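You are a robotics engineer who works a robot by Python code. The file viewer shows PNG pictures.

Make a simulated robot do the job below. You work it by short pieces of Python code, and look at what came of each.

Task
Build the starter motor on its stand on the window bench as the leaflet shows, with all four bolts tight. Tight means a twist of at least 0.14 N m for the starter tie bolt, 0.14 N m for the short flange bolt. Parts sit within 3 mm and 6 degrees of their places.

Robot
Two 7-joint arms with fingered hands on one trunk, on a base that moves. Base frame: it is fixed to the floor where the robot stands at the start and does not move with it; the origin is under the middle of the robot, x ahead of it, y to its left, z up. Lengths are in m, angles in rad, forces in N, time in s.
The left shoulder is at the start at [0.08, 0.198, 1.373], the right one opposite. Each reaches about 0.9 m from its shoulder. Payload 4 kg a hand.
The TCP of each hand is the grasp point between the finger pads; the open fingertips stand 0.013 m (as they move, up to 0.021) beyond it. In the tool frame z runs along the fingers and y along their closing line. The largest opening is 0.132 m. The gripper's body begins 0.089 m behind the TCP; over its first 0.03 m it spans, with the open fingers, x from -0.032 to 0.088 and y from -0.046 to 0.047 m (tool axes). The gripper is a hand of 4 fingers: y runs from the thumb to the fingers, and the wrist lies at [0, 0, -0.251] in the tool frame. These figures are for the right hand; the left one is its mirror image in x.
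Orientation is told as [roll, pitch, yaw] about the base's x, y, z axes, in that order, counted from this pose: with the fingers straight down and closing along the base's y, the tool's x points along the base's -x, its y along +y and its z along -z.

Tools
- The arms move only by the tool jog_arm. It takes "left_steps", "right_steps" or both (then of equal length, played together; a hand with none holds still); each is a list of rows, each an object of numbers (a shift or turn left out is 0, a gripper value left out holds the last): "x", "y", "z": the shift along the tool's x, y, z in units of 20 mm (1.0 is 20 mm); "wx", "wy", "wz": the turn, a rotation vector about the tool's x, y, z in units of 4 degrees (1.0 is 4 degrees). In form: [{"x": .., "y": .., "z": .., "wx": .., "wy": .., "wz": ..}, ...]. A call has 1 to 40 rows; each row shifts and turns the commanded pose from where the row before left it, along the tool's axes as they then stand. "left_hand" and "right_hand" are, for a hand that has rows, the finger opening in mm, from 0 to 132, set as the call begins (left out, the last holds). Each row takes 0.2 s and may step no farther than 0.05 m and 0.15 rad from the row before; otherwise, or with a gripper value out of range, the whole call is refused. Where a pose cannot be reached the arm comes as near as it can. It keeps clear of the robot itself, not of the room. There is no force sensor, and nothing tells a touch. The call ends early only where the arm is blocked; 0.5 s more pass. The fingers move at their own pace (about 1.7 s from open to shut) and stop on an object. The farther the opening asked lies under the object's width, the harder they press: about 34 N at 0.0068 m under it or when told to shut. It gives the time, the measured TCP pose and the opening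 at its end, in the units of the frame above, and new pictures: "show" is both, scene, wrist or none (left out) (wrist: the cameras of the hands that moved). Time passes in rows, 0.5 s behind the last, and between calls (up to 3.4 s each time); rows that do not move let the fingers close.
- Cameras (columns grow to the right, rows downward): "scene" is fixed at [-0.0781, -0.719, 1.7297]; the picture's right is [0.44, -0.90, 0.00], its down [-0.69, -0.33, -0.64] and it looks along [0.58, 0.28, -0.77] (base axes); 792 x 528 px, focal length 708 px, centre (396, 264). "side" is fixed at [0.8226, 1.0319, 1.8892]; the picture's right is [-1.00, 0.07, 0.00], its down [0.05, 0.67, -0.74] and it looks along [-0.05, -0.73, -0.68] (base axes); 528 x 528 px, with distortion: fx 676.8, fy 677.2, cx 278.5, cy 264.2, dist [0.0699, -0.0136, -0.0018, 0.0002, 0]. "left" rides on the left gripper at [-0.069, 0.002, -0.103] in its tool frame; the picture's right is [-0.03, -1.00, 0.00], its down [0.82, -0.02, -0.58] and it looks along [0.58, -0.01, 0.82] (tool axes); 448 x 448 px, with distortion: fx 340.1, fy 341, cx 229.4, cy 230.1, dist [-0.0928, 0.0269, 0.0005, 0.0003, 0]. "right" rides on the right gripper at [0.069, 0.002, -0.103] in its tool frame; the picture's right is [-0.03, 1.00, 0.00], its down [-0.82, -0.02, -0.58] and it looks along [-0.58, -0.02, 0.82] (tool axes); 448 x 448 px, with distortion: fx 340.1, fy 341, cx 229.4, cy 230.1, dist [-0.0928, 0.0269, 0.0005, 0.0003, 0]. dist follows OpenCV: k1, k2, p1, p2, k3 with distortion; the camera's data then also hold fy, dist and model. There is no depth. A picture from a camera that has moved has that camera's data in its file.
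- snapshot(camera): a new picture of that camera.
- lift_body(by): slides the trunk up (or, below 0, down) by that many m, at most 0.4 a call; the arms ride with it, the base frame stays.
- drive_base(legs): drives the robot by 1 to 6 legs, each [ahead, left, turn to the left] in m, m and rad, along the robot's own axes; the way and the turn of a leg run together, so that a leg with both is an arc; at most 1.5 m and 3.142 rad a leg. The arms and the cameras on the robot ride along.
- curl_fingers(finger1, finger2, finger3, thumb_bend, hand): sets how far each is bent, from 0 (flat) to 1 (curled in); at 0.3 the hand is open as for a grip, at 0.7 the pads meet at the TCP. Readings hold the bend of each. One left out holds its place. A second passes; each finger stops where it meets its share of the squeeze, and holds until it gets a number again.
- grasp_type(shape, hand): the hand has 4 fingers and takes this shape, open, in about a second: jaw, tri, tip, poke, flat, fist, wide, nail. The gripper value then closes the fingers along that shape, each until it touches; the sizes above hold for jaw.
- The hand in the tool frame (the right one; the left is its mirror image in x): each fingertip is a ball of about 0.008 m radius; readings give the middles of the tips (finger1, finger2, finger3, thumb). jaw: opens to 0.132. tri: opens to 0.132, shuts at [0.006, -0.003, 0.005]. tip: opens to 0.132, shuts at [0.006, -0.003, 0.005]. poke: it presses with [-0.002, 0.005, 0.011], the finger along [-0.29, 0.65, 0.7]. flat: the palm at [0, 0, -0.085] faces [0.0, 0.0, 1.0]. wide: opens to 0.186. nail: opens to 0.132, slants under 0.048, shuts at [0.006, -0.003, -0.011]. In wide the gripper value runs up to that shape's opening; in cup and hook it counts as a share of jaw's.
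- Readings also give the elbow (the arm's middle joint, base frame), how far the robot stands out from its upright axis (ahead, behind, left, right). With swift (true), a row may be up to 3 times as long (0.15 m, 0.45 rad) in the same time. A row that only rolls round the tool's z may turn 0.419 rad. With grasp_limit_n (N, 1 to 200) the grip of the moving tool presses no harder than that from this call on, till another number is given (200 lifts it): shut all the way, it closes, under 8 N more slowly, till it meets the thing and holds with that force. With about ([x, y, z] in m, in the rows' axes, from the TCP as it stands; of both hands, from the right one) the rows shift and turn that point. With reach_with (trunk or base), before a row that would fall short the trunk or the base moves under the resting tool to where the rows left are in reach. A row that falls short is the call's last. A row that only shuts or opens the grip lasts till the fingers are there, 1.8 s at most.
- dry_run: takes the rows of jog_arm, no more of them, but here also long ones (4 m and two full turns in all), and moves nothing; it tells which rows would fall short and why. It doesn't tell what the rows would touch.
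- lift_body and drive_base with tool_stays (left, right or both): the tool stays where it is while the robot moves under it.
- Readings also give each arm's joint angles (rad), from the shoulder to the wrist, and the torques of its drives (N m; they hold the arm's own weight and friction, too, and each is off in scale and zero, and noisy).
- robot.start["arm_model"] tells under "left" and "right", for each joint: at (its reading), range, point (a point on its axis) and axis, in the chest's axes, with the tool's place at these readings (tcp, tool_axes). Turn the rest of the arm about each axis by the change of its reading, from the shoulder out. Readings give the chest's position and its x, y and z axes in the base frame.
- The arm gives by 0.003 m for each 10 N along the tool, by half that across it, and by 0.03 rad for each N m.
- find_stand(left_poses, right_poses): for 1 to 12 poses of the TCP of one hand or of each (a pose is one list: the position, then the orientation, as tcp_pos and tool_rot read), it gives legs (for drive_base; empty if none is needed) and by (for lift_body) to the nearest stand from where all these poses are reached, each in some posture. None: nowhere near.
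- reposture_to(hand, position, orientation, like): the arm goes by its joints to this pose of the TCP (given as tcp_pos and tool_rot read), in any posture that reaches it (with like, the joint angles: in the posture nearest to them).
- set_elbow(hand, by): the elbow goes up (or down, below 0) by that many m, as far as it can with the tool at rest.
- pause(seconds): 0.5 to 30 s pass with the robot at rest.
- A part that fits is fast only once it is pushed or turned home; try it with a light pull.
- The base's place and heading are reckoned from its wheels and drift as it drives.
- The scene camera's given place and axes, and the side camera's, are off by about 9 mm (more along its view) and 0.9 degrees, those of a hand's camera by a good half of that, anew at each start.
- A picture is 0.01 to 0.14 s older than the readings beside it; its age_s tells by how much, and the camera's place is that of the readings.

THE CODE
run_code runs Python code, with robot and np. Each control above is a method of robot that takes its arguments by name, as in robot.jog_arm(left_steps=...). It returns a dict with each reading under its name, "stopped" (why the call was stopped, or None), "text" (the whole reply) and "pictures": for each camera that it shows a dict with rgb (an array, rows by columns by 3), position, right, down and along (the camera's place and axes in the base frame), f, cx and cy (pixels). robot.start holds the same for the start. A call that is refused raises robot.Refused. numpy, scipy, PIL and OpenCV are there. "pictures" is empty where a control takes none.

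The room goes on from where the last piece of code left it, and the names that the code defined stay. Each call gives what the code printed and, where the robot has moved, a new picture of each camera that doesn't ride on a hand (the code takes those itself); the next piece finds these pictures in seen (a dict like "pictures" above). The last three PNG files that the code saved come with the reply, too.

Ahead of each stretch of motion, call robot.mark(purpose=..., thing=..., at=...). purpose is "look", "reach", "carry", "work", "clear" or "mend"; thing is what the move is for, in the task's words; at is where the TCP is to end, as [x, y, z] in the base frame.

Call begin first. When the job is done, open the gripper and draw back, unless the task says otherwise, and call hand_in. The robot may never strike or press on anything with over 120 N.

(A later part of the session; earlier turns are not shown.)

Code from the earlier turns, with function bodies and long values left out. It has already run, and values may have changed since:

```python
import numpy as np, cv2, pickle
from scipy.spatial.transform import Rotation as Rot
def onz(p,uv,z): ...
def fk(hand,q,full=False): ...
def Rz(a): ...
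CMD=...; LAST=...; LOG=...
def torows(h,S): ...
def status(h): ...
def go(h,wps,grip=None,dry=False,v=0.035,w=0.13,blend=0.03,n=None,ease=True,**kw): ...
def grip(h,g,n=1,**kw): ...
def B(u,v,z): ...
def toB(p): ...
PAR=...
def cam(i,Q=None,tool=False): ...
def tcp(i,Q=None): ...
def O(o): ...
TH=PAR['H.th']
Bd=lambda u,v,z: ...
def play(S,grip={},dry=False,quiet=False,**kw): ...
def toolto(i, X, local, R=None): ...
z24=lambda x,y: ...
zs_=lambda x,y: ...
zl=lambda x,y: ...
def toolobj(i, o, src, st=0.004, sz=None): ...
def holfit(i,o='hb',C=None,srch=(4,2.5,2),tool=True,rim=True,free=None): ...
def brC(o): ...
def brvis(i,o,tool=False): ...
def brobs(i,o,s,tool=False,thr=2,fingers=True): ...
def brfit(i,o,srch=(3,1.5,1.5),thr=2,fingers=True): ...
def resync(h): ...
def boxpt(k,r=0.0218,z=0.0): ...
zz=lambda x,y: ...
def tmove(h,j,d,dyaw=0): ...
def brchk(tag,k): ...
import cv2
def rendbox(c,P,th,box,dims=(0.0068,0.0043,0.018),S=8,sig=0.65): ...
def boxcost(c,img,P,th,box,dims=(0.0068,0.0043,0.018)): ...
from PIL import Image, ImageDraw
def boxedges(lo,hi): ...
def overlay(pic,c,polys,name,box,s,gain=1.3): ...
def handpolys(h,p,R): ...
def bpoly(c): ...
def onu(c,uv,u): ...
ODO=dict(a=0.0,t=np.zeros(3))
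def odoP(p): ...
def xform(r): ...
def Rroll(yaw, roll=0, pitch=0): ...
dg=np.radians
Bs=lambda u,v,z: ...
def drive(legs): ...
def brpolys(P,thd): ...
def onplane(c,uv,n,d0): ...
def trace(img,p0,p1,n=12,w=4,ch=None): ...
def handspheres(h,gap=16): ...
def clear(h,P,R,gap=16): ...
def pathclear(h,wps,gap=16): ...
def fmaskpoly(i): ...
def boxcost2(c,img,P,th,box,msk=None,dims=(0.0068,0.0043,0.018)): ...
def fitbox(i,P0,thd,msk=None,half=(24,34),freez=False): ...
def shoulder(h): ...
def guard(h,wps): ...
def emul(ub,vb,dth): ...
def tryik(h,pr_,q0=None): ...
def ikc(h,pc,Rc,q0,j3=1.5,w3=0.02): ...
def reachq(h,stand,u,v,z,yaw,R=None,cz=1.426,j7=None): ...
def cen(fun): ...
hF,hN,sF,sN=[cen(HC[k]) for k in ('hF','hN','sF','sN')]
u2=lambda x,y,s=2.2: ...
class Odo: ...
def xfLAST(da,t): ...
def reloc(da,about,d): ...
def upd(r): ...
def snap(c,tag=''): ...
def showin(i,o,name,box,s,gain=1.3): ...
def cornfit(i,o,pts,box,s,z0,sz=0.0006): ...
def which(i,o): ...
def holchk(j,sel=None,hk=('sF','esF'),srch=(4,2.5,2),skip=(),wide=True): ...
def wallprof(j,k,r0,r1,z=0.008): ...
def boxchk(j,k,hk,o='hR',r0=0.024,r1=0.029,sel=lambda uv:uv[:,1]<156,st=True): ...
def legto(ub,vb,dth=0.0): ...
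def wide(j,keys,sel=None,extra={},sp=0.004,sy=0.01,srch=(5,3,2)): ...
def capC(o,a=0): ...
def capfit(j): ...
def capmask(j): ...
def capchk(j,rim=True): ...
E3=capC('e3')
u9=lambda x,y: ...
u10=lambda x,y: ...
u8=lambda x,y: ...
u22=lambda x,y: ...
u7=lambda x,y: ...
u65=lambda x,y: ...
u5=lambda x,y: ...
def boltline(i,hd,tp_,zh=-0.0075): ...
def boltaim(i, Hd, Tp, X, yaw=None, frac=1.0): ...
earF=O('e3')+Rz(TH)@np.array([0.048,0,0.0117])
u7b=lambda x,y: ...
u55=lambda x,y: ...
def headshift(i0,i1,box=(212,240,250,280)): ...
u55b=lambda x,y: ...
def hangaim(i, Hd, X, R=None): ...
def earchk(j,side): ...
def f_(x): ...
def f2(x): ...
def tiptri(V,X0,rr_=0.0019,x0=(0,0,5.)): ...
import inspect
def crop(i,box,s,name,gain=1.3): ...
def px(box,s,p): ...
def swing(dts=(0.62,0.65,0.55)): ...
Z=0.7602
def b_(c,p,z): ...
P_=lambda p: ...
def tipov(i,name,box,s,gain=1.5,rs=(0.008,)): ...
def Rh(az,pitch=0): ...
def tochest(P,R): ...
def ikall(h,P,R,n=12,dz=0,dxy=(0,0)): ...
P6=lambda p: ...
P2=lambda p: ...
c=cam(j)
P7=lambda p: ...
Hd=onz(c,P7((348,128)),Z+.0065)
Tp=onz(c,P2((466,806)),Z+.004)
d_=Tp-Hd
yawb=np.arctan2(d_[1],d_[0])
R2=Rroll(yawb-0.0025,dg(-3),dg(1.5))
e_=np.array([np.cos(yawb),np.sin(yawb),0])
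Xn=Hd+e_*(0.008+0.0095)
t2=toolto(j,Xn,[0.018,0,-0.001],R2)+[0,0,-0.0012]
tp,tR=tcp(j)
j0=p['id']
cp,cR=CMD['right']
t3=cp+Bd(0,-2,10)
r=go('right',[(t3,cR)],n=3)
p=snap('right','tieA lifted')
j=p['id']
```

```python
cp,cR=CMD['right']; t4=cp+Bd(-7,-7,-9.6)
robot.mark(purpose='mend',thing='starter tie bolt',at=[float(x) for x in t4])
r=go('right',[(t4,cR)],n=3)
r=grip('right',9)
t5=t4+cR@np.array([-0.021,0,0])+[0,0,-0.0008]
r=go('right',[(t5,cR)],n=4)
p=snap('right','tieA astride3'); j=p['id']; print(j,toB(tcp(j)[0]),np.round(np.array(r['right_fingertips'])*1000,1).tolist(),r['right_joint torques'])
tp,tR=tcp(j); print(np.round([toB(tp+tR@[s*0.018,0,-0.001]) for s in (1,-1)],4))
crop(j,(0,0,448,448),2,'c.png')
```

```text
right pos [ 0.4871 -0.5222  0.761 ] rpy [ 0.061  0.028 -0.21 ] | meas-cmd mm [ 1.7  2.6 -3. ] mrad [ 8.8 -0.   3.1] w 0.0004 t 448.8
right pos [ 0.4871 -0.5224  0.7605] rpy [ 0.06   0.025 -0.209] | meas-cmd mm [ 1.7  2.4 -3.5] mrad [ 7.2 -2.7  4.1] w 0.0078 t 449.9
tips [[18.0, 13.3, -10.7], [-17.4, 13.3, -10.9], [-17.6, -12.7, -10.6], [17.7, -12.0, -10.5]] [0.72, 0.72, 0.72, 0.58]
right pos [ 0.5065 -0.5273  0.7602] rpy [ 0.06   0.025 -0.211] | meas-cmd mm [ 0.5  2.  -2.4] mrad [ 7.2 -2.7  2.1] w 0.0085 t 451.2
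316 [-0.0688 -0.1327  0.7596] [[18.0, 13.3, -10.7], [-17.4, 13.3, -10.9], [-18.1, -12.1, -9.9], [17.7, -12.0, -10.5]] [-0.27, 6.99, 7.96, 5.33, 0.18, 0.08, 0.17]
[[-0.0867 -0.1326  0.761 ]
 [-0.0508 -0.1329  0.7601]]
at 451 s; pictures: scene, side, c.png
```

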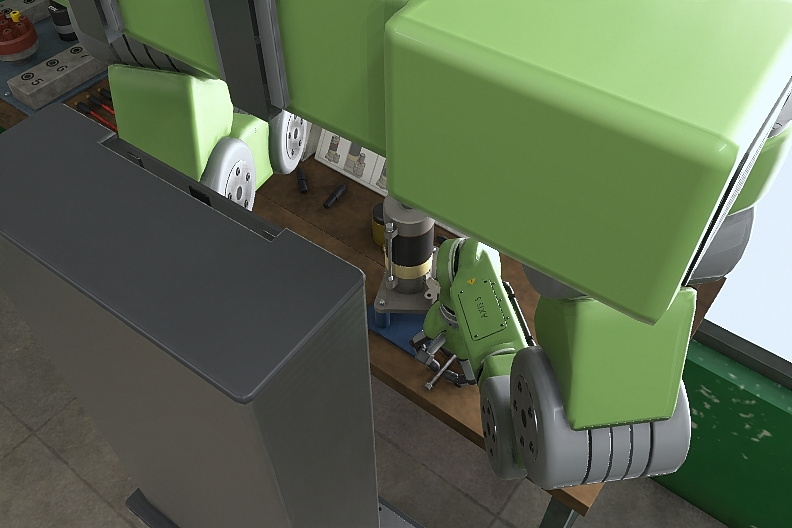

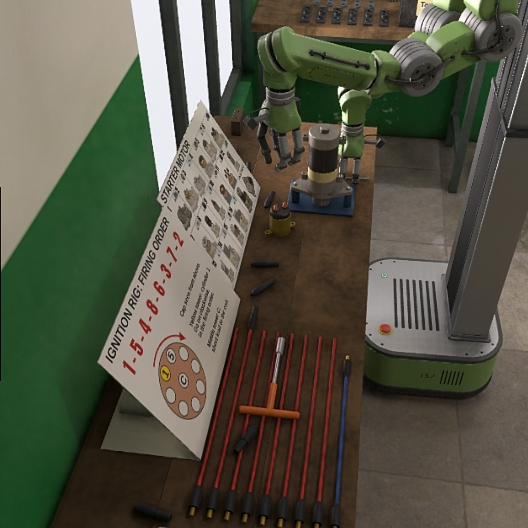

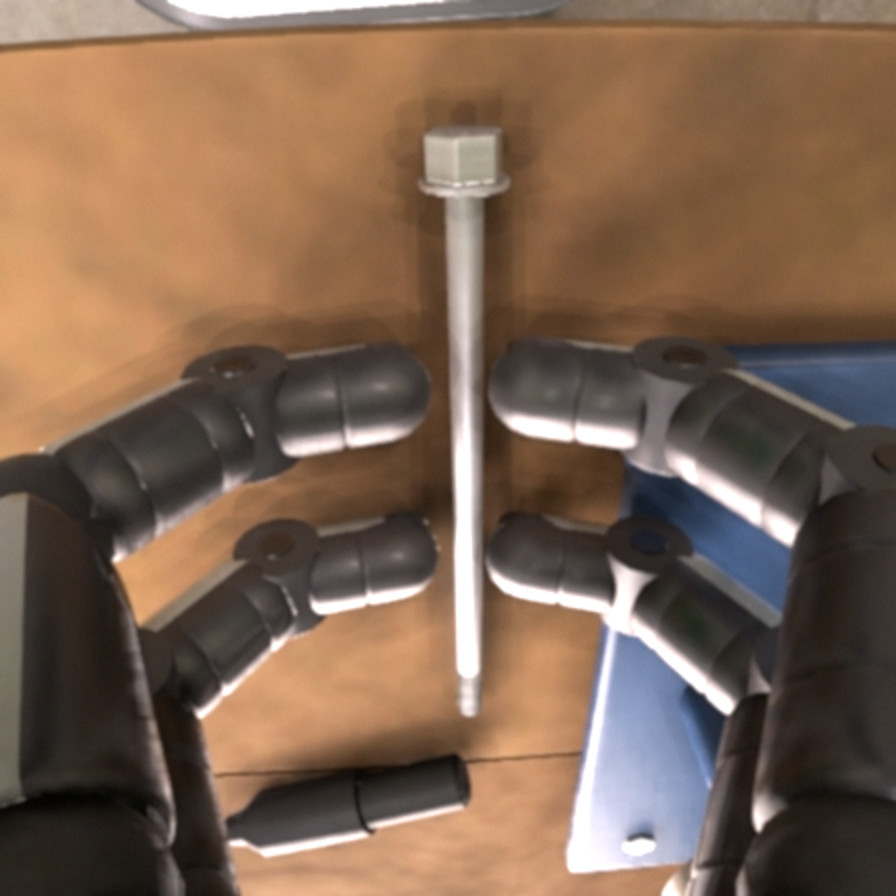

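```python
r=grip('right',0,grasp_limit_n=7)
p=snap('right','tieA caged2'); j0=p['id']
cp,cR=CMD['right']; t3=cp+Bd(0,-3,16)
robot.mark(purpose='carry',thing='starter tie bolt',at=[float(x) for x in t3])
r=go('right',[(t3,cR)],n=3)
p=snap('right','tieA lifted2'); j=p['id']; print(j,toB(tcp(j)[0]),np.round(np.array(r['right_fingertips'])*1000,1).tolist(),r['right_joint angles'])
Image.fromarray(np.hstack([cv2.resize(LOG[i]['rgb'][50:380,180:280],None,fx=3,fy=3,interpolation=cv2.INTER_CUBIC) for i in (j0,j)])).save('a.png')
Image.fromarray(LOG[160]['rgb']).resize((1584,1056),Image.BICUBIC).save('b.png')
```

```text
right pos [ 0.5064 -0.5274  0.7599] rpy [ 0.06   0.025 -0.211] | meas-cmd mm [ 0.4  1.9 -2.7] mrad [ 7.2 -2.7  2.1] w 0.0015 t 452.1
tips [[17.8, 6.7, -10.6], [-18.7, 7.8, -11.0], [-18.1, -6.2, -11.6], [17.7, -7.2, -11.9]] [0.75, 0.74, 0.75, 0.87]
right pos [ 0.5055 -0.5296  0.7745] rpy [ 0.06   0.025 -0.209] | meas-cmd mm [ 0.2  2.6 -4.1] mrad [ 7.2 -2.7  4.1] w 0.0004 t 453.2
318 [-0.0693 -0.1357  0.7745] [[17.9, 8.2, -11.0], [-18.7, 7.8, -11.0], [-18.1, -6.2, -11.6], [18.0, -7.8, -11.3]] [-0.744, -0.394, 0.649, 1.107, 2.73, 1.595, 1.866]
at 453 s; pictures: scene, side, a.png, b.png
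```

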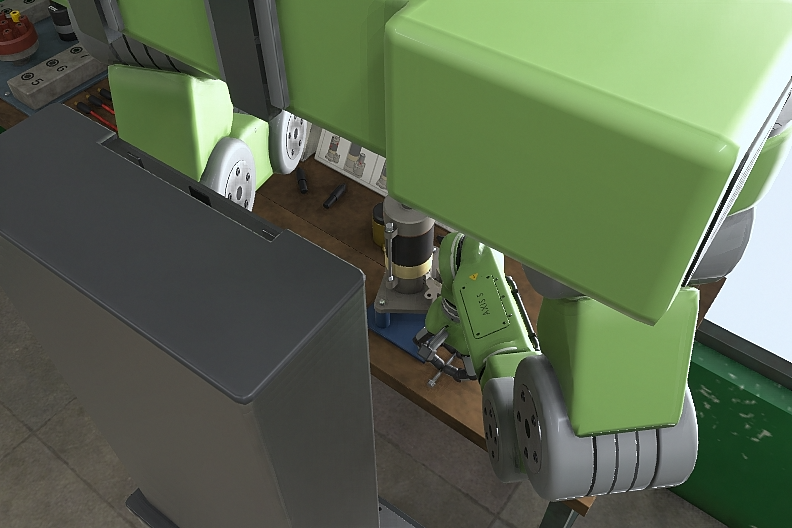

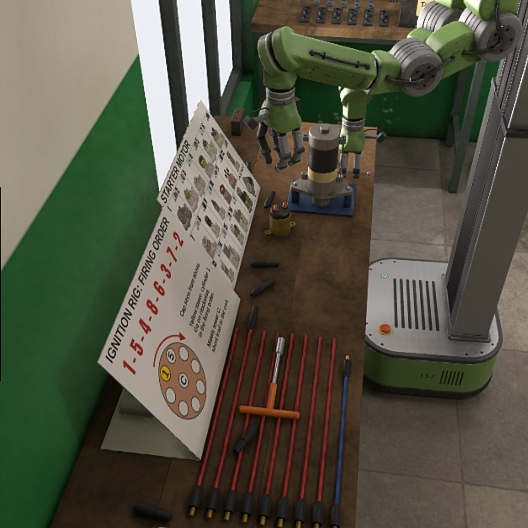

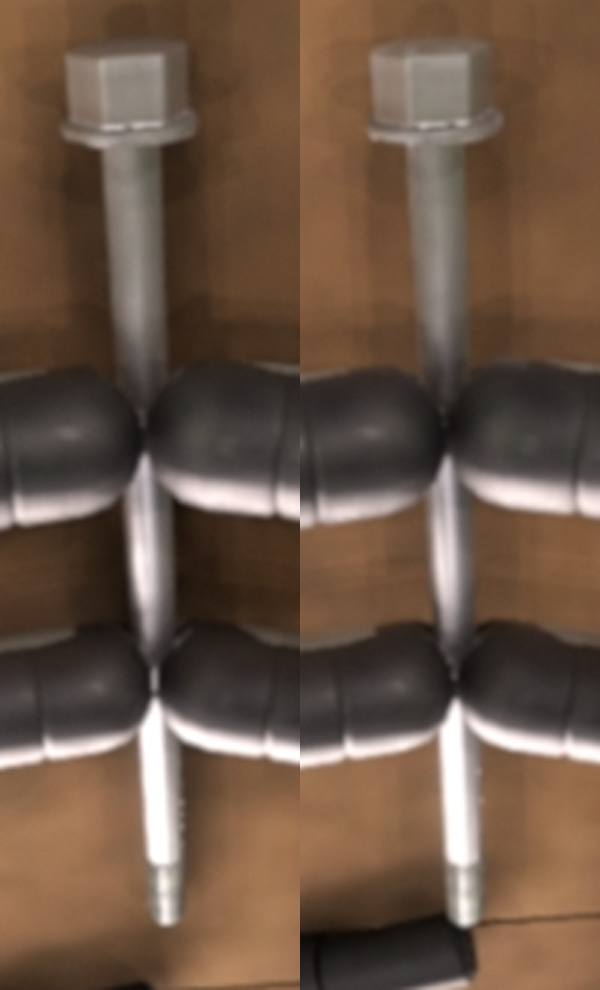

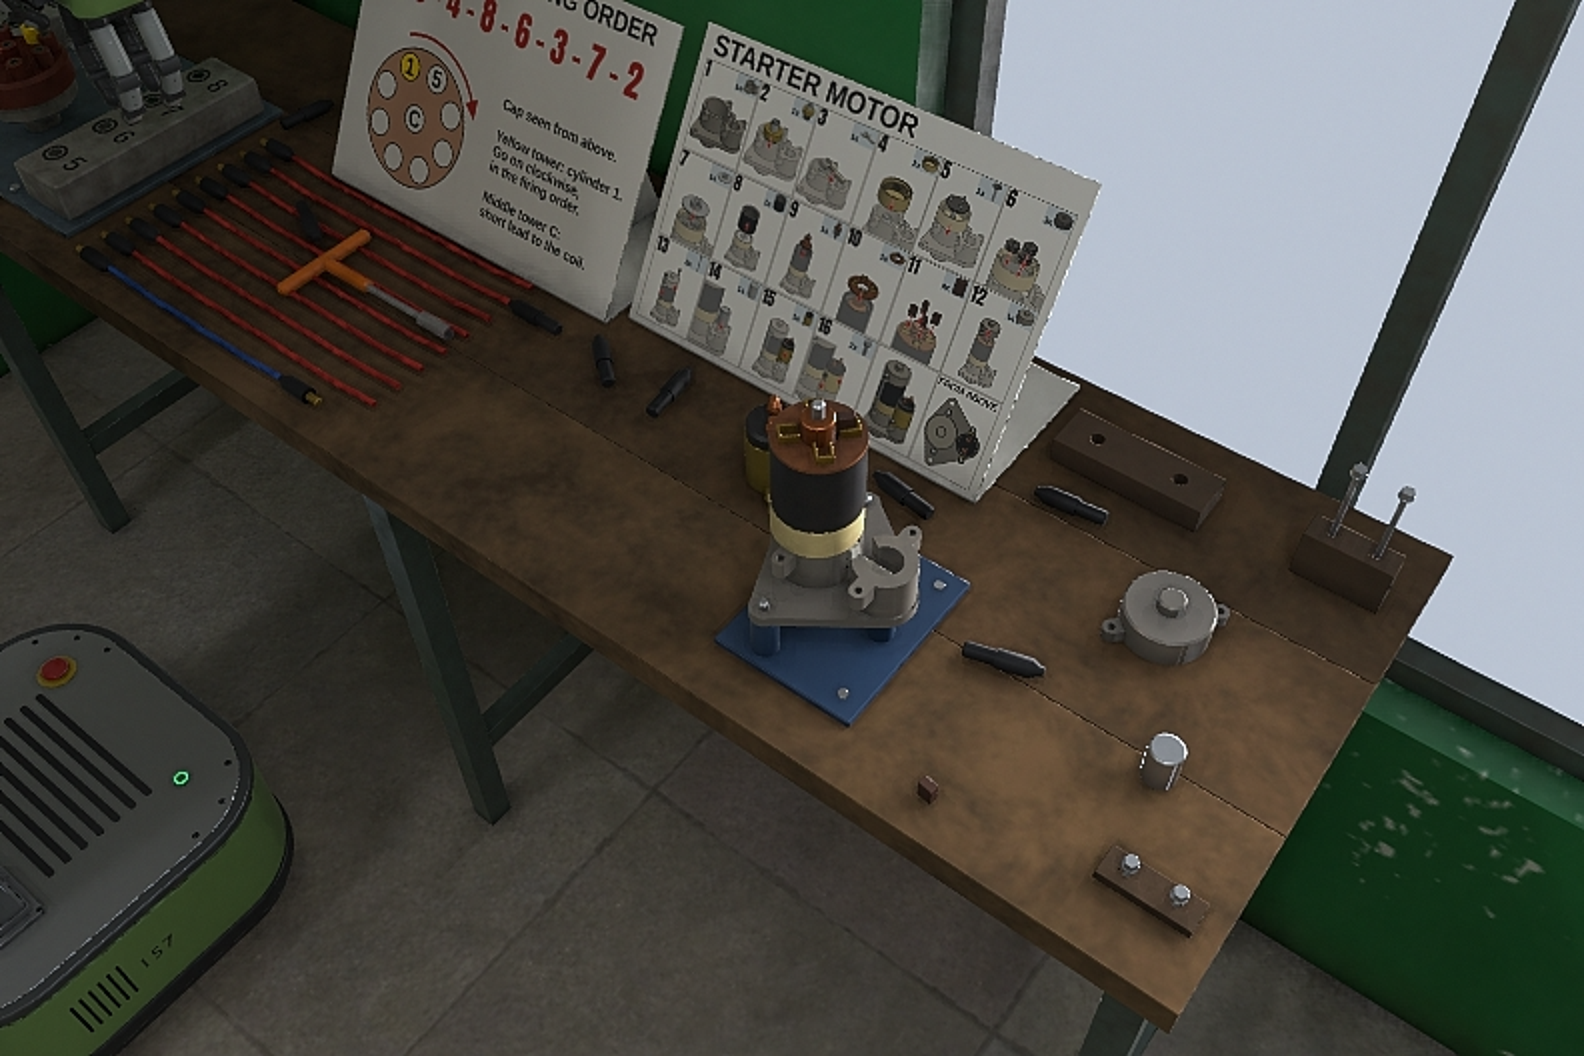

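```python
print(toB(np.array(LAST['robot x, y, heading'])*[1,1,0]),LAST['robot x, y, heading'][2]-TH)
ct=cam(j,tool=True); P3=lambda p:px((180,50),3,p)
for zz in (-0.004,-0.005,-0.006):
    Hh=onz(ct,P3((131,44)),zz); Tt=onz(ct,P3((167,926)),zz-0.0019); print(np.round(Hh*1000,1),np.round(Tt*1000,1),np.linalg.norm(Hh-Tt))
for az in (45,60,75):
    for z in (1.10,1.035):
        R=Rh(az,0); P=B(0.048+0.06,-0.353,z)+R@[0,0,0.005]
        print(az,z,[np.round(s,2).tolist() for s in ikall('right',P,R,n=14)])
```

```text
[-0.3681 -0.1688  0.    ] 0.029036276635133612
[55.8 -1.1 -4. ] [-77.8   2.2  -5.9] 0.13358486490796512
[55.9 -1.1 -5. ] [-76.3   2.2  -6.9] 0.13225401511585688
[56.1 -1.1 -6. ] [-74.8   2.1  -7.9] 0.13092316808978122
45 1.1 [[0.69, -0.77, 1.1, 1.15, 2.12, -1.73, 0.44], [0.69, -0.77, 1.1, 1.15, -2.09, 1.73, 2.51]]
45 1.035 [[0.69, -0.69, 1.1, 0.85, 2.15, -1.74, 0.22], [0.69, -0.69, 1.1, 0.85, -2.06, 1.74, 2.29]]
60 1.1 [[0.69, -0.53, 1.1, 0.9, 2.28, -2.1, 0.62], [0.69, -0.53, 1.1, 0.9, -2.3, 2.1, 2.32]]
60 1.035 [[0.69, -0.44, 1.1, 0.57, 2.24, -2.09, 0.37], [0.69, -0.44, 1.1, 0.57, -2.33, 2.09, 2.09]]
75 1.1 [[0.64, -0.27, 1.1, 0.58, 2.48, -2.48, 0.8]]
75 1.035 [[0.64, -0.11, 1.1, 0.12, 2.33, -2.41, 0.43]]
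at 453 s; pictures: none, as the robot has not moved
```

```python
def fromchest(p,R):
    ax=np.array(LAST['chest axes']); return np.array(LAST['chest position'])+ax.T@p, ax.T@R
def jpath(h,q0,q1,n=11):
    for t in np.linspace(0,1,n):
        q=np.array(q0)+(np.array(q1)-q0)*t; P,R=fromchest(*fk(h,q)[:2]); z=Rz(-TH)@R[:,2]; x=Rz(-TH)@R[:,0]
        print('%.1f'%t,np.round(toB(P),3),'wrist',np.round(toB(P-0.251*R[:,2]),3),'z',np.round(z,2),'x',np.round(x,2))
R=Rh(62,0); P=B(0.108,-0.375,1.105)
S=ikall('right',P,R,n=14); print([np.round(s,2).tolist() for s in S])
q1=[s for s in S if s[5]<0][0]
qs=ikall('right',B(-0.05,-0.20,0.86),CMD['right'][1],n=1)[0]; print(np.round(qs,2))
jpath('right',qs,q1)
```

```text
[[0.75, -0.44, 1.1, 0.82, 2.36, -2.25, 0.71]]
[-0.53 -0.75  1.1   1.16  2.63  1.82  1.56]
0.0 [-0.05 -0.2   0.86] wrist [-0.044 -0.213  1.111] z [-0.03  0.05 -1.  ] x [-1.    0.01  0.03]
0.1 [ 0.065 -0.238  0.872] wrist [-0.019 -0.241  1.109] z [ 0.33  0.01 -0.94] x [-0.93 -0.15 -0.33]
0.2 [ 0.162 -0.282  0.915] wrist [ 0.001 -0.273  1.107] z [ 0.64 -0.03 -0.77] x [-0.73 -0.34 -0.6 ]
0.3 [ 0.234 -0.324  0.979] wrist [ 0.018 -0.308  1.106] z [ 0.86 -0.06 -0.51] x [-0.45 -0.56 -0.7 ]
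0.4 [ 0.276 -0.357  1.053] wrist [ 0.031 -0.346  1.105] z [ 0.98 -0.04 -0.21] x [-0.17 -0.77 -0.62]
0.5 [ 0.288 -0.376  1.121] wrist [ 0.038 -0.387  1.105] z [1.   0.04 0.07] x [ 0.06 -0.93 -0.37]
0.6 [ 0.277 -0.381  1.173] wrist [ 0.04  -0.429  1.104] z [0.94 0.19 0.27] x [ 0.2  -0.98 -0.02]
0.7 [ 0.248 -0.374  1.199] wrist [ 0.036 -0.471  1.104] z [0.84 0.39 0.38] x [ 0.25 -0.9   0.37]
0.8 [ 0.208 -0.365  1.194] wrist [ 0.027 -0.514  1.104] z [0.72 0.59 0.36] x [ 0.21 -0.68  0.71]
0.9 [ 0.161 -0.362  1.161] wrist [ 0.011 -0.556  1.105] z [0.59 0.77 0.22] x [ 0.12 -0.36  0.93]
1.0 [ 0.108 -0.375  1.105] wrist [-0.01  -0.597  1.105] z [ 0.47  0.88 -0.  ] x [ 0. -0.  1.]
at 453 s; pictures: none, as the robot has not moved
```

```python
cp,cR=CMD['right']
L1=B(-0.055,-0.175,0.87)
x0,y0,t0=LAST['robot x, y, heading']
Rrel=Rz(t0-TH)
Pend=np.array([x0,y0,0])+Rz(t0)@np.array([0.463,-0.215,1.107]); Rend=Rrel@Rh(60,0)
S=ikall('right',Pend,Rend,n=14); q1=[s for s in S if s[5]<0][0]; print(np.round(q1,2),toB(Pend))
guard('right',[(L1,cR)])
robot.mark(purpose='carry',thing='starter tie bolt',at=[float(x) for x in Pend])
r=go('right',[(cp+Bd(2,-16,25),cR),(L1,cR)],v=0.028)
print(ODO)
rr=Rot.from_matrix(Rend@np.diag([-1,1,-1]).T).as_euler('xyz'); print(rr, Rot.from_matrix(cR@np.diag([-1,1,-1]).T).as_euler('xyz'),r['right_tool_rot'])
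```

```text
[ 0.75 -0.49  1.1   0.87  2.36 -2.25  0.72] [ 0.1009 -0.3703  1.107 ]
guard (r,dz,margin) [(0.292, -0.562, 0.006)]
right pos [ 0.5119 -0.5717  0.8649] rpy [ 0.064  0.027 -0.208] | meas-cmd mm [ 0.1  0.4 -5.1] mrad [11.5 -1.6  5. ] w 0.0004 t 454.5
{'a': 0.018, 't': array([-0.0015, -0.0057,  0.    ])}
[2.2684 1.5708 0.    ] [ 0.0524  0.0262 -0.2133] [0.064, 0.027, -0.20800000000000002]
at 454 s; pictures: scene, side
```

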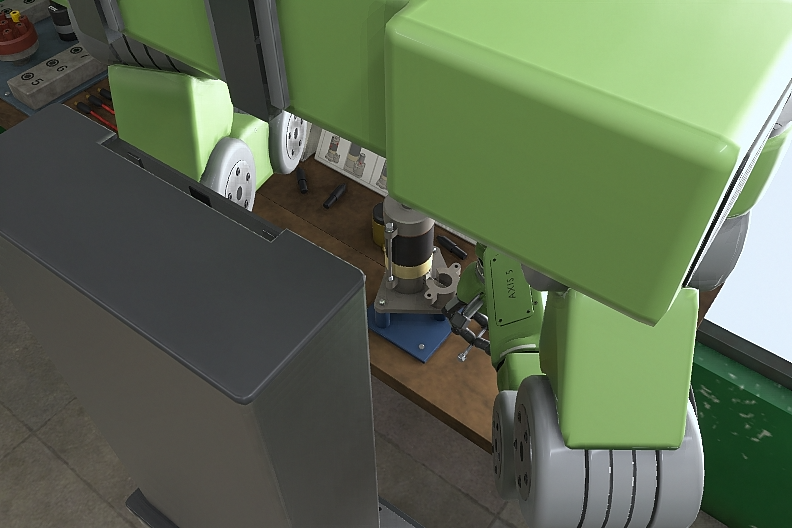

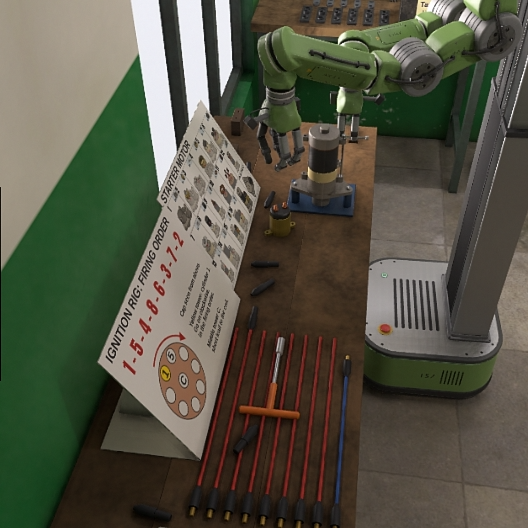

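```python
import warnings; warnings.filterwarnings('ignore')
def toodo(P,R):
    Ri=Rz(-ODO['a']); return [float(x) for x in Ri@(np.array(P)-ODO['t'])],[float(x) for x in Rot.from_matrix(Ri@R@np.diag([-1,1,-1]).T).as_euler('xyz')]
def repost(h,P,R,like=None):
    p_,o_=toodo(P,R); kw={} if like is None else dict(like=[float(x) for x in like])
    r=upd(robot.reposture_to(hand=h,position=p_,orientation=o_,**kw)); CMD[h]=[np.array(P),R.copy()]
    print(r['stopped'],r[h+'_joint angles']); status(h); return r
try:
    r=repost('right',Pend,Rend,q1)
except Exception as e: print('refused',e)
p=snap('right','tieA level'); j=p['id']; print(j,toB(tcp(j)[0]),np.round(Rz(-TH)@tcp(j)[1],3))
crop(j,(0,0,448,448),2,'c.png')
Image.fromarray(np.hstack([cv2.resize(LOG[i]['rgb'][50:380,180:280],None,fx=3,fy=3,interpolation=cv2.INTER_CUBIC) for i in (318,j)])).save('a.png')
```

```text
refused it found no way there; nothing moved
319 [-0.0537 -0.175   0.865 ] [[-1.     0.007 -0.026]
 [ 0.005  0.998  0.064]
 [ 0.026  0.064 -0.998]]
at 454 s; pictures: scene, side, c.png, a.png
```

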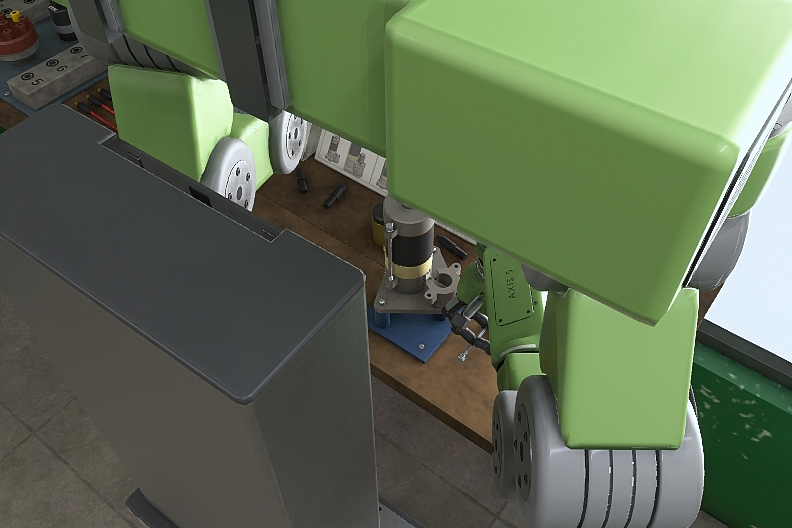

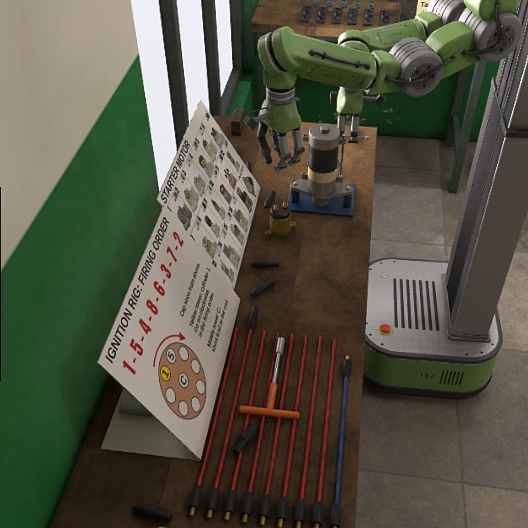

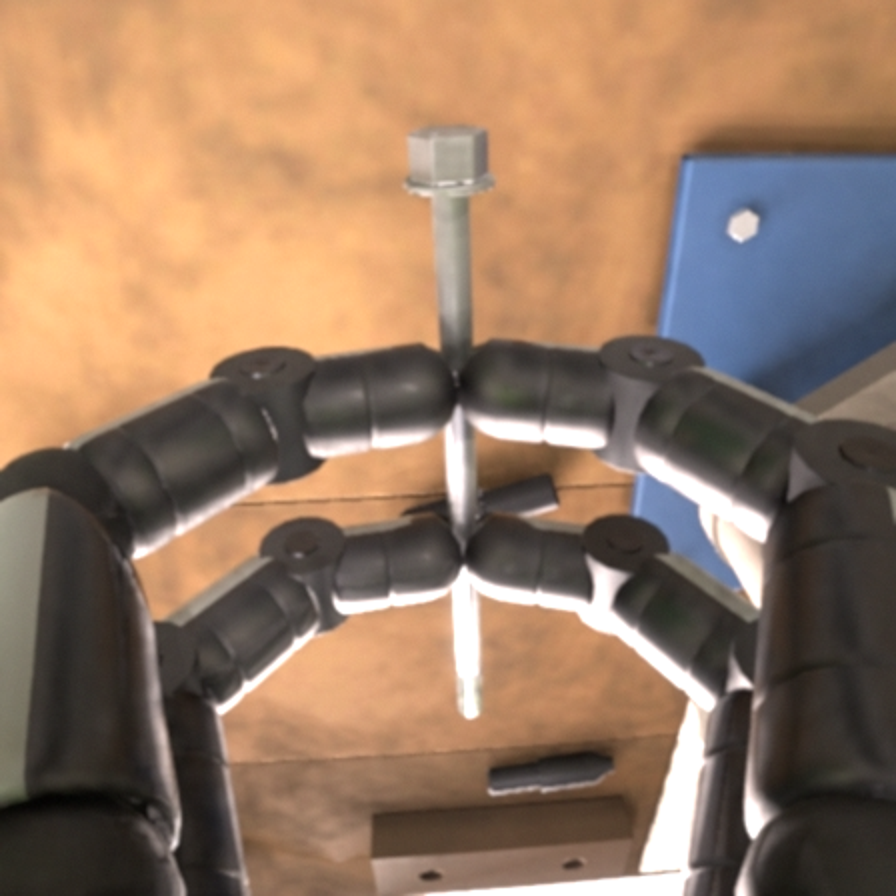

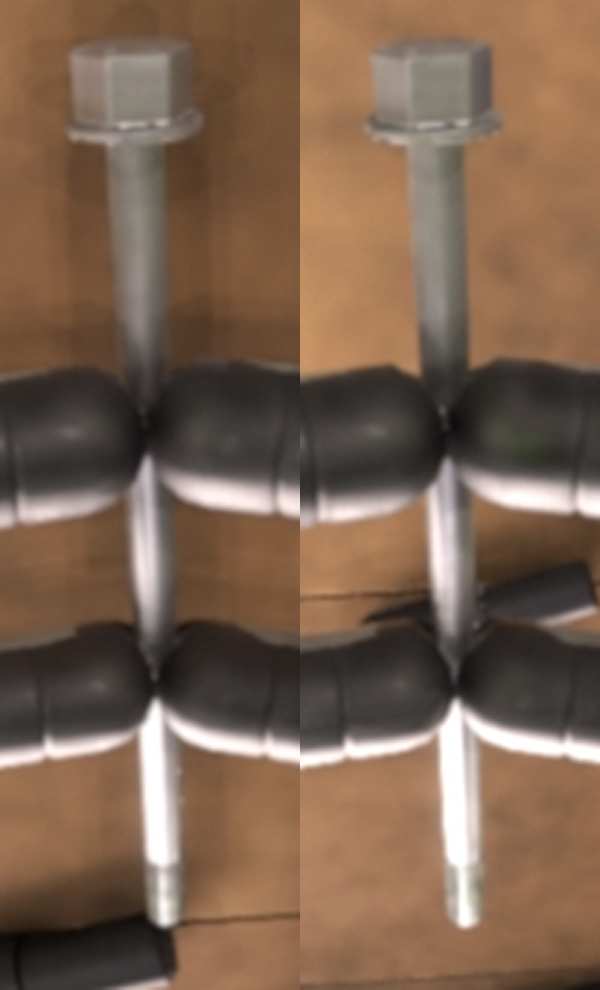

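```python
q0=np.array(LAST['right_joint angles']); print(q0)
def jrows(h,q0,q1,Pend,Rend,n):
    P0,R0=fromchest(*fk(h,q0)[:2]); P1,R1=fromchest(*fk(h,q1)[:2]); cp,cR=CMD[h]; out=[]
    e0=Rot.from_matrix(cR@R0.T).as_rotvec(); e1=Rot.from_matrix(Rend@R1.T).as_rotvec()
    for k in range(1,n+1):
        s=k/n; t=s-0.5*np.sin(2*np.pi*s)/(2*np.pi)
        P,R=fromchest(*fk(h,q0+(q1-q0)*t)[:2])
        out.append((P+(1-t)*(cp-P0)+t*(Pend-P1),Rot.from_rotvec((1-t)*e0+t*e1).as_matrix()@R))
    return out
SS=jrows('right',q0,q1,Pend,Rend,38)
pr=CMD['right']; mx=[0,0]
for P,R in SS:
    mx=[max(mx[0],np.linalg.norm(P-pr[0])),max(mx[1],np.linalg.norm(Rot.from_matrix(R@pr[1].T).as_rotvec()))]; pr=(P,R)
print(mx)
r=robot.dry_run(right_steps=torows('right',SS)); print(r['text'][:900])
jpath('right',q0,q1,6)
```

```text
[-0.609 -0.611  0.883  1.328  2.583  1.927  1.597]
[np.float64(0.035015636514377155), np.float64(0.16880010676021098)]
every row is in reach
right fingertips at the last pose, as now bent (base frame): [[0.612, -0.814, 1.12], [0.612, -0.814, 1.084], [0.601, -0.804, 1.084], [0.6, -0.803, 1.12]]
0.0 [-0.055 -0.173  0.865] wrist [-0.049 -0.189  1.115] z [-0.02  0.06 -1.  ] x [-1.    0.01  0.02]
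0.2 [ 0.164 -0.256  0.921] wrist [ 0.001 -0.253  1.112] z [ 0.65 -0.01 -0.76] x [-0.72 -0.32 -0.61]
0.4 [ 0.278 -0.338  1.06 ] wrist [ 0.032 -0.331  1.11 ] z [ 0.98 -0.03 -0.2 ] x [-0.15 -0.75 -0.64]
0.6 [ 0.276 -0.369  1.18 ] wrist [ 0.041 -0.419  1.108] z [0.94 0.2  0.29] x [ 0.22 -0.98 -0.03]
0.8 [ 0.204 -0.359  1.199] wrist [ 0.024 -0.508  1.107] z [0.72 0.59 0.36] x [ 0.21 -0.68  0.7 ]
1.0 [ 0.101 -0.37   1.107] wrist [-0.018 -0.591  1.107] z [0.47 0.88 0.  ] x [-0. -0.  1.]
at 454 s; pictures: scene, side
```

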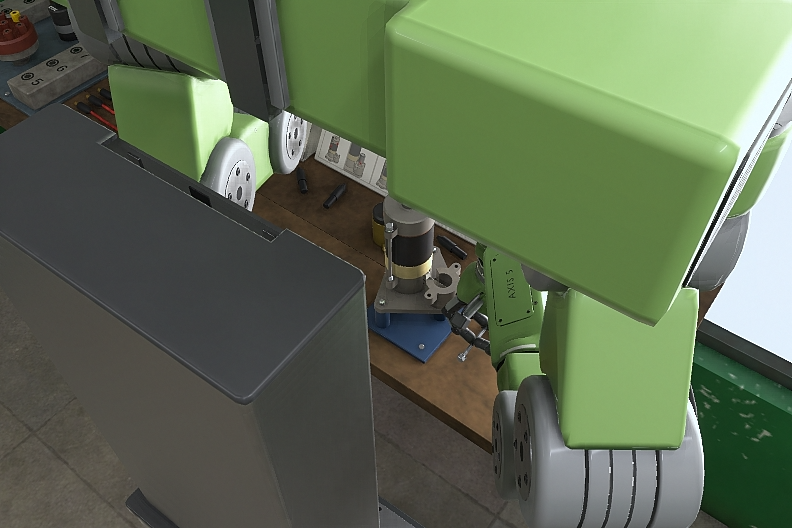

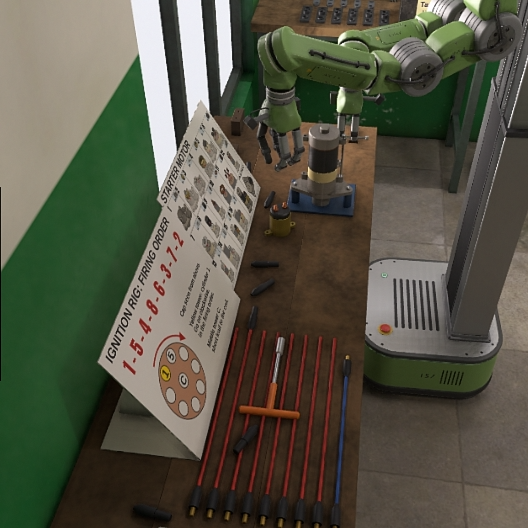

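```python
def jrows(h,q0,q1,Pend,Rend,n,ez=0.5):
    P0,R0=fromchest(*fk(h,q0)[:2]); P1,R1=fromchest(*fk(h,q1)[:2]); cp,cR=CMD[h]; out=[]
    e0=Rot.from_matrix(cR@R0.T).as_rotvec(); e1=Rot.from_matrix(Rend@R1.T).as_rotvec()
    for k in range(1,n+1):
        s=k/n; t=s-ez*np.sin(2*np.pi*s)/(2*np.pi)
        P,R=fromchest(*fk(h,q0+(q1-q0)*t)[:2])
        out.append((P+(1-t)*(cp-P0)+t*(Pend-P1),Rot.from_rotvec((1-t)*e0+t*e1).as_matrix()@R))
    return out
def maxstep(h,SS):
    pr=CMD[h]; mx=[0,0]
    for P,R in SS:
        mx=[max(mx[0],np.linalg.norm(P-pr[0])),max(mx[1],np.linalg.norm(Rot.from_matrix(R@pr[1].T).as_rotvec()))]; pr=(P,R)
    return mx
SS=jrows('right',q0,q1,Pend,Rend,40,0.35); print(maxstep('right',SS))
r=robot.dry_run(right_steps=torows('right',SS)); print(r['text'][:100])
if r['text'].startswith('every') and maxstep('right',SS)[1]<0.149:
    r=play({'right':SS}); print(r['stopped'],r['right_joint angles'])
    p=snap('right','tieA level'); j=p['id']; print(j,toB(tcp(j)[0]),np.round(Rz(-TH)@tcp(j)[1],3))
    crop(j,(0,0,448,448),2,'c.png')
    Image.fromarray(np.hstack([cv2.resize(LOG[i]['rgb'][50:380,180:280],None,fx=3,fy=3,interpolation=cv2.INTER_CUBIC) for i in (318,j)])).save('a.png')
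```

```text
[np.float64(0.03022500974883323), np.float64(0.14436554073339697)]
every row is in reach
right fingertips at the last pose, as now bent (base frame): [[0.612, -0.814, 
right pos [ 0.6258 -0.7963  1.1013] rpy [-2.442  1.565  1.57 ] | meas-cmd mm [ 0.7 -1.5 -5.7] mrad [ 5.8  0.  -2.8] w 0.0002 t 462.9
None [0.75, -0.367, 0.792, 1.155, 2.389, -2.253, 0.826]
320 [ 0.1027 -0.3716  1.1019] [[ 0.001  0.88   0.476]
 [-0.006 -0.476  0.88 ]
 [ 1.    -0.004  0.005]]
at 463 s; pictures: scene, side, c.png, a.png
```

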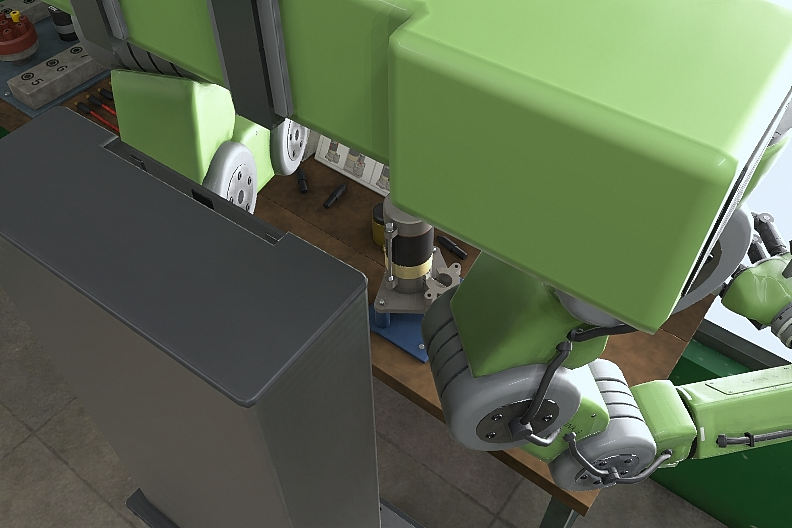

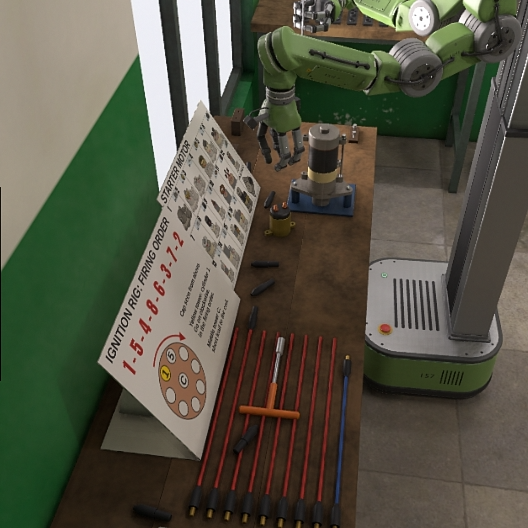

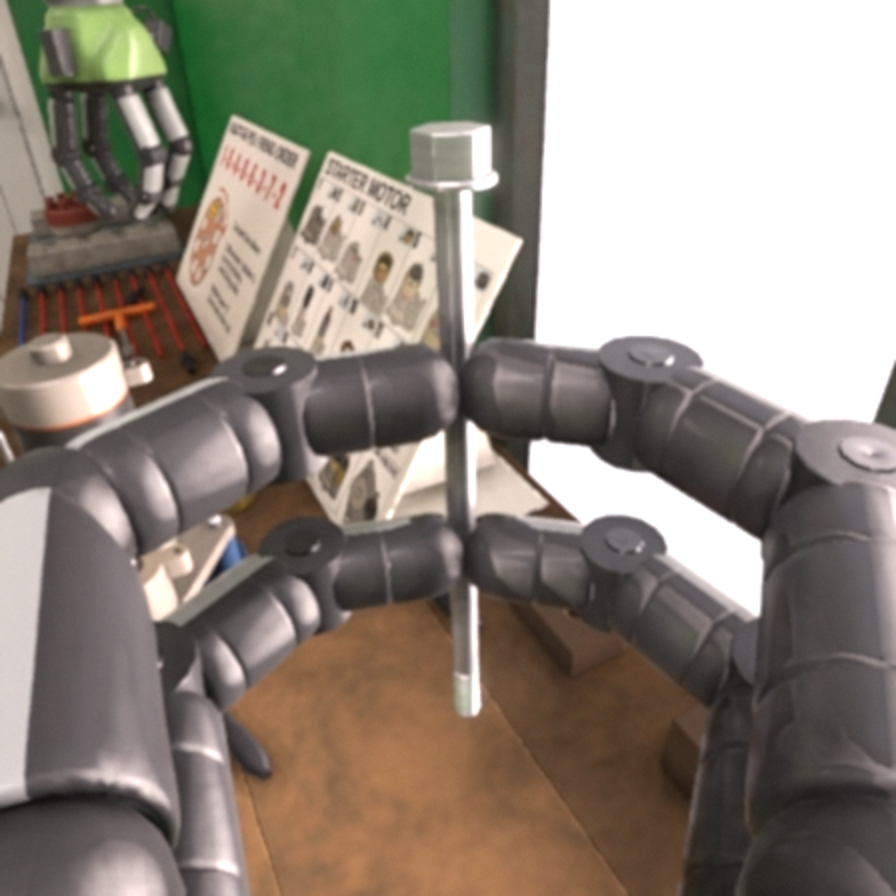

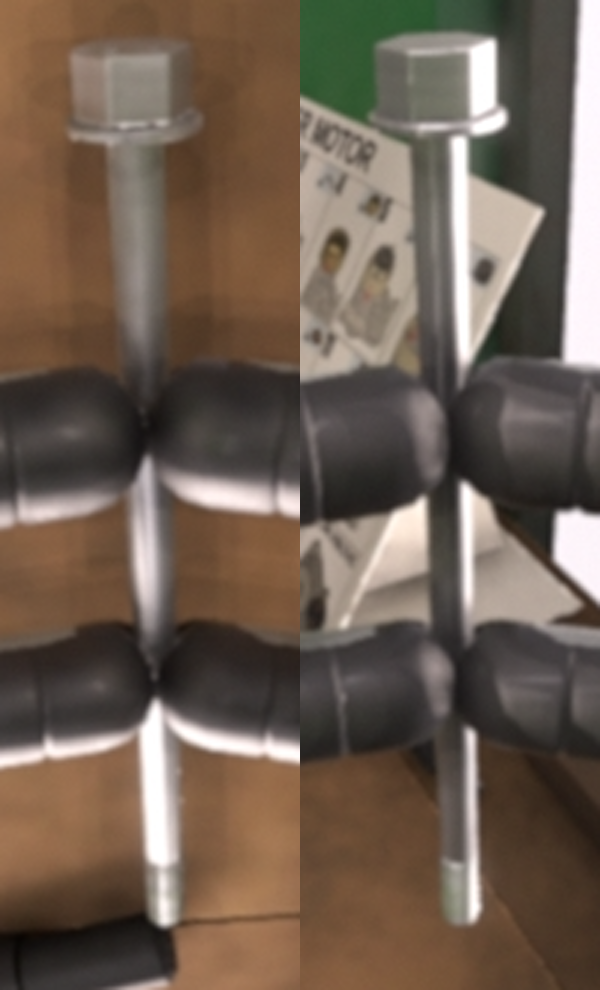

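```python
leg=legto(-0.43,0.185,0.0); print(leg)
robot.mark(purpose='carry',thing='starter tie bolt',at=[float(x) for x in B(0.033,-0.03,1.10)])
r=drive([leg])
p=snap('right','tieA over'); j=p['id']; p=snap('left','after drive'); k=p['id']; a=snap('scene')['id']; print(j,k,a,toB(tcp(j)[0]),toB(tcp(k)[0]))
crop(j,(0,0,448,448),2,'a.png'); crop(k,(0,0,448,448),2,'b.png')
```

```text
[np.float64(-0.056743672673545395), np.float64(0.3546991880417744), np.float64(-0.029036276635133612)]
stopped None base [-0.4359  0.1831  0.    ] head-TH -0.0019637233648663877
left pos [0.743  0.1064 1.0366] rpy [-0.001  0.     0.544] | meas-cmd mm [ 0.4 -2.5  0.9] mrad [-0.9 -0.5 -1. ] w 0.0165 t 465.5
right pos [ 0.6229 -0.454   1.0982] rpy [-2.297  1.561  1.69 ] | meas-cmd mm [ 2.5 -4.7 -8.8] mrad [9.7 1.1 3.2] w 0.0002 t 465.5
321 322 323 [ 0.0307 -0.037   1.0989] [0.035  0.5363 1.0367]
at 466 s; pictures: scene, side, a.png, b.png
```

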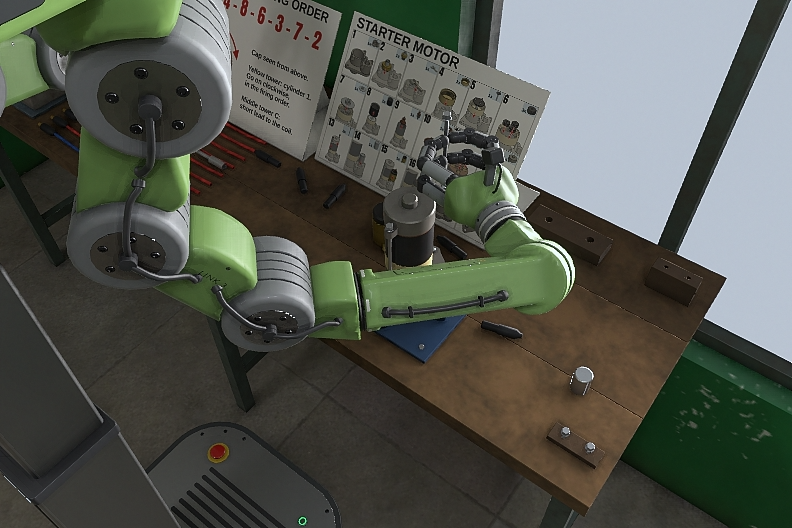

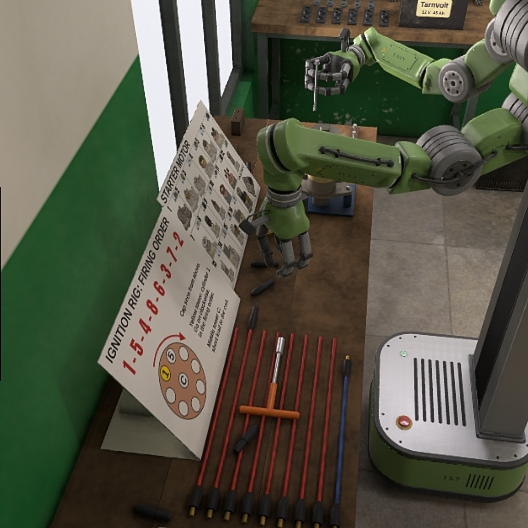

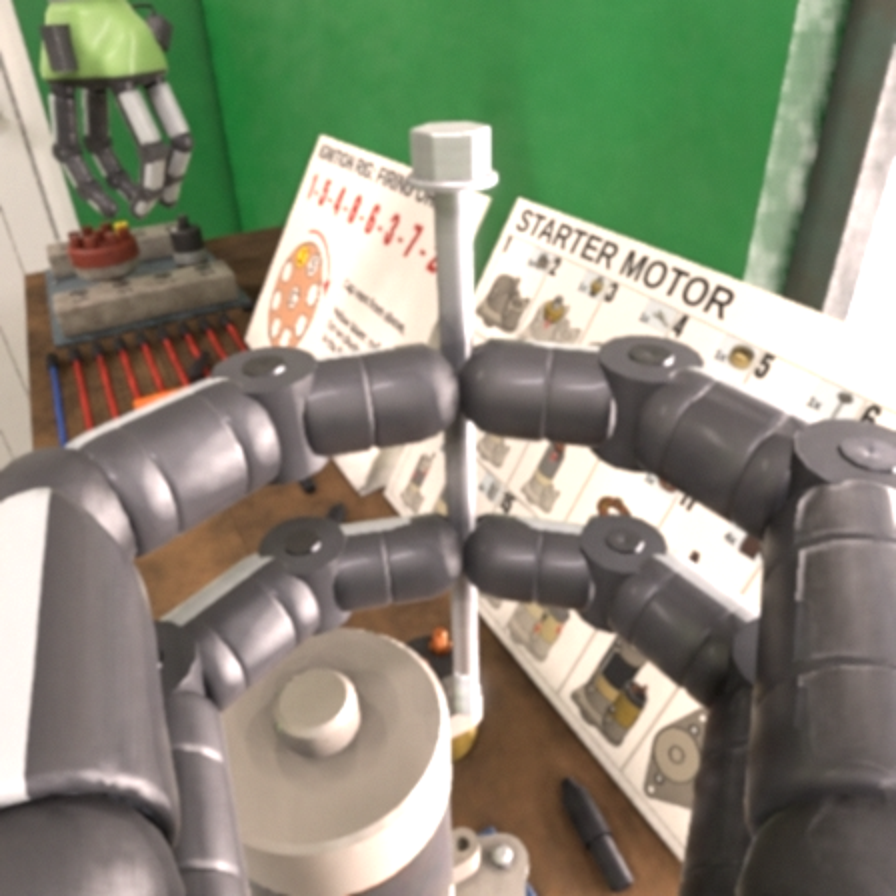

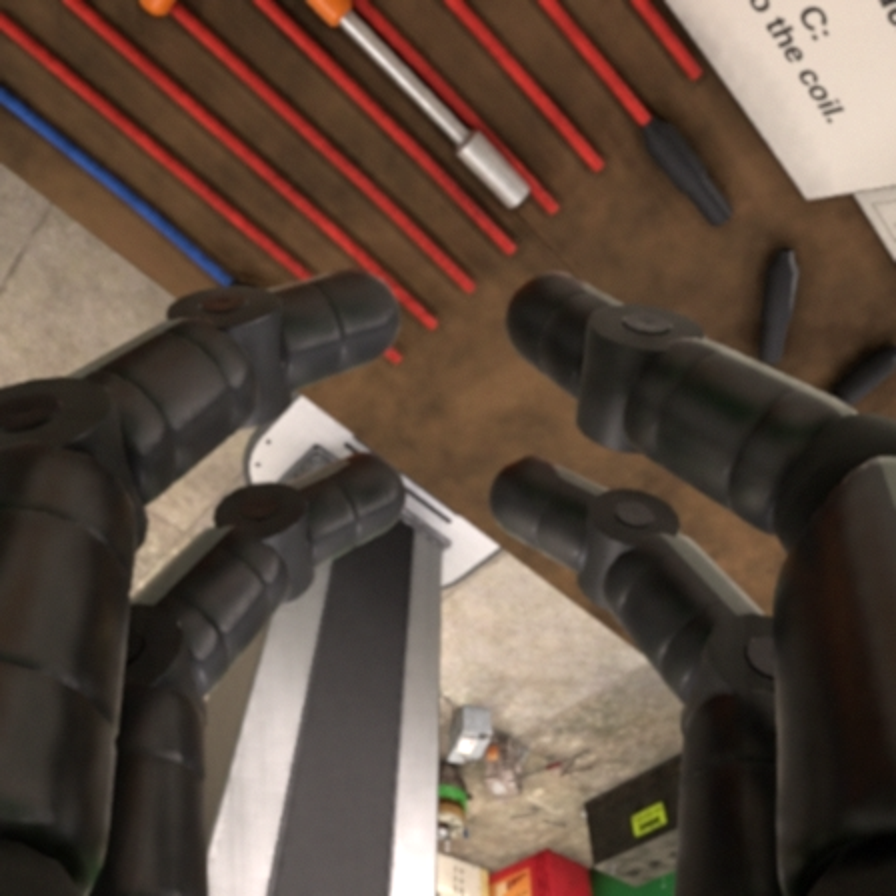

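```python
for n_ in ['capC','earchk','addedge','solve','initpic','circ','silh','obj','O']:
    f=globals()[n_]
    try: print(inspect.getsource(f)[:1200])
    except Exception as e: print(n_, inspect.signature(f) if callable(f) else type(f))
print(type(E3), list(E3.keys()) if isinstance(E3,dict) else E3)
print({k:round(v,4) for k,v in PAR.items() if k.startswith('e3') or k.startswith('cap')})
print(toB(earF),toB(hF))
```

```text
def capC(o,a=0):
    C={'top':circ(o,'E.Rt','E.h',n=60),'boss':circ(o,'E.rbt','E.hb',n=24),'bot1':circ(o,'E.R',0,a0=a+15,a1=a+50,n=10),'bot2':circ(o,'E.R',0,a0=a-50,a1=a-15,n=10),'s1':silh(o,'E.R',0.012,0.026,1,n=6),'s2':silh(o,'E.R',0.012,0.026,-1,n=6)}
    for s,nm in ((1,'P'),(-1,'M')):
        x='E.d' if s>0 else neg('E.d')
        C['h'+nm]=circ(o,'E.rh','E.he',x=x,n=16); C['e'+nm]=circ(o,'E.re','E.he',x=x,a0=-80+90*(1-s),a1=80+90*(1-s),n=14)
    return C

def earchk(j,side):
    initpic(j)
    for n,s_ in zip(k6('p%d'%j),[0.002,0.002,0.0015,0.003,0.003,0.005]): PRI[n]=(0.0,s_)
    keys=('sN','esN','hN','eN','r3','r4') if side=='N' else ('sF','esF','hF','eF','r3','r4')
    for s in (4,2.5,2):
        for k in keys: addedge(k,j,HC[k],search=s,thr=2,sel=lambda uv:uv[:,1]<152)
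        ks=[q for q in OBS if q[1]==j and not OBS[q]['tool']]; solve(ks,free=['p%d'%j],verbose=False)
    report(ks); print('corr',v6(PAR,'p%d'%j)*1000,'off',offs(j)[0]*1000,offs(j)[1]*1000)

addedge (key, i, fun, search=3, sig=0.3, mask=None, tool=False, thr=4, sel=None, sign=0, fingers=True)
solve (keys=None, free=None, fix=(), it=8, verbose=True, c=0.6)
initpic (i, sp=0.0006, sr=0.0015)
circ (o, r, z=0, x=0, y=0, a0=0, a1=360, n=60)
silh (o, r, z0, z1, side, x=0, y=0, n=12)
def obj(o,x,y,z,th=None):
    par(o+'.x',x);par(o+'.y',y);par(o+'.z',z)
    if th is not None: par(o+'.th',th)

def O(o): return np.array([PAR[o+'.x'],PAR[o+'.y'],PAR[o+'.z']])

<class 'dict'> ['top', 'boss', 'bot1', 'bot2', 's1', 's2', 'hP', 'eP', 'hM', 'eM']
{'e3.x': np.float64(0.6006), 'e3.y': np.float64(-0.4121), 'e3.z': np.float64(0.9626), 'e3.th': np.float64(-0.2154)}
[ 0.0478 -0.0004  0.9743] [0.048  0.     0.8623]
at 466 s; pictures: none, as the robot has not moved
```

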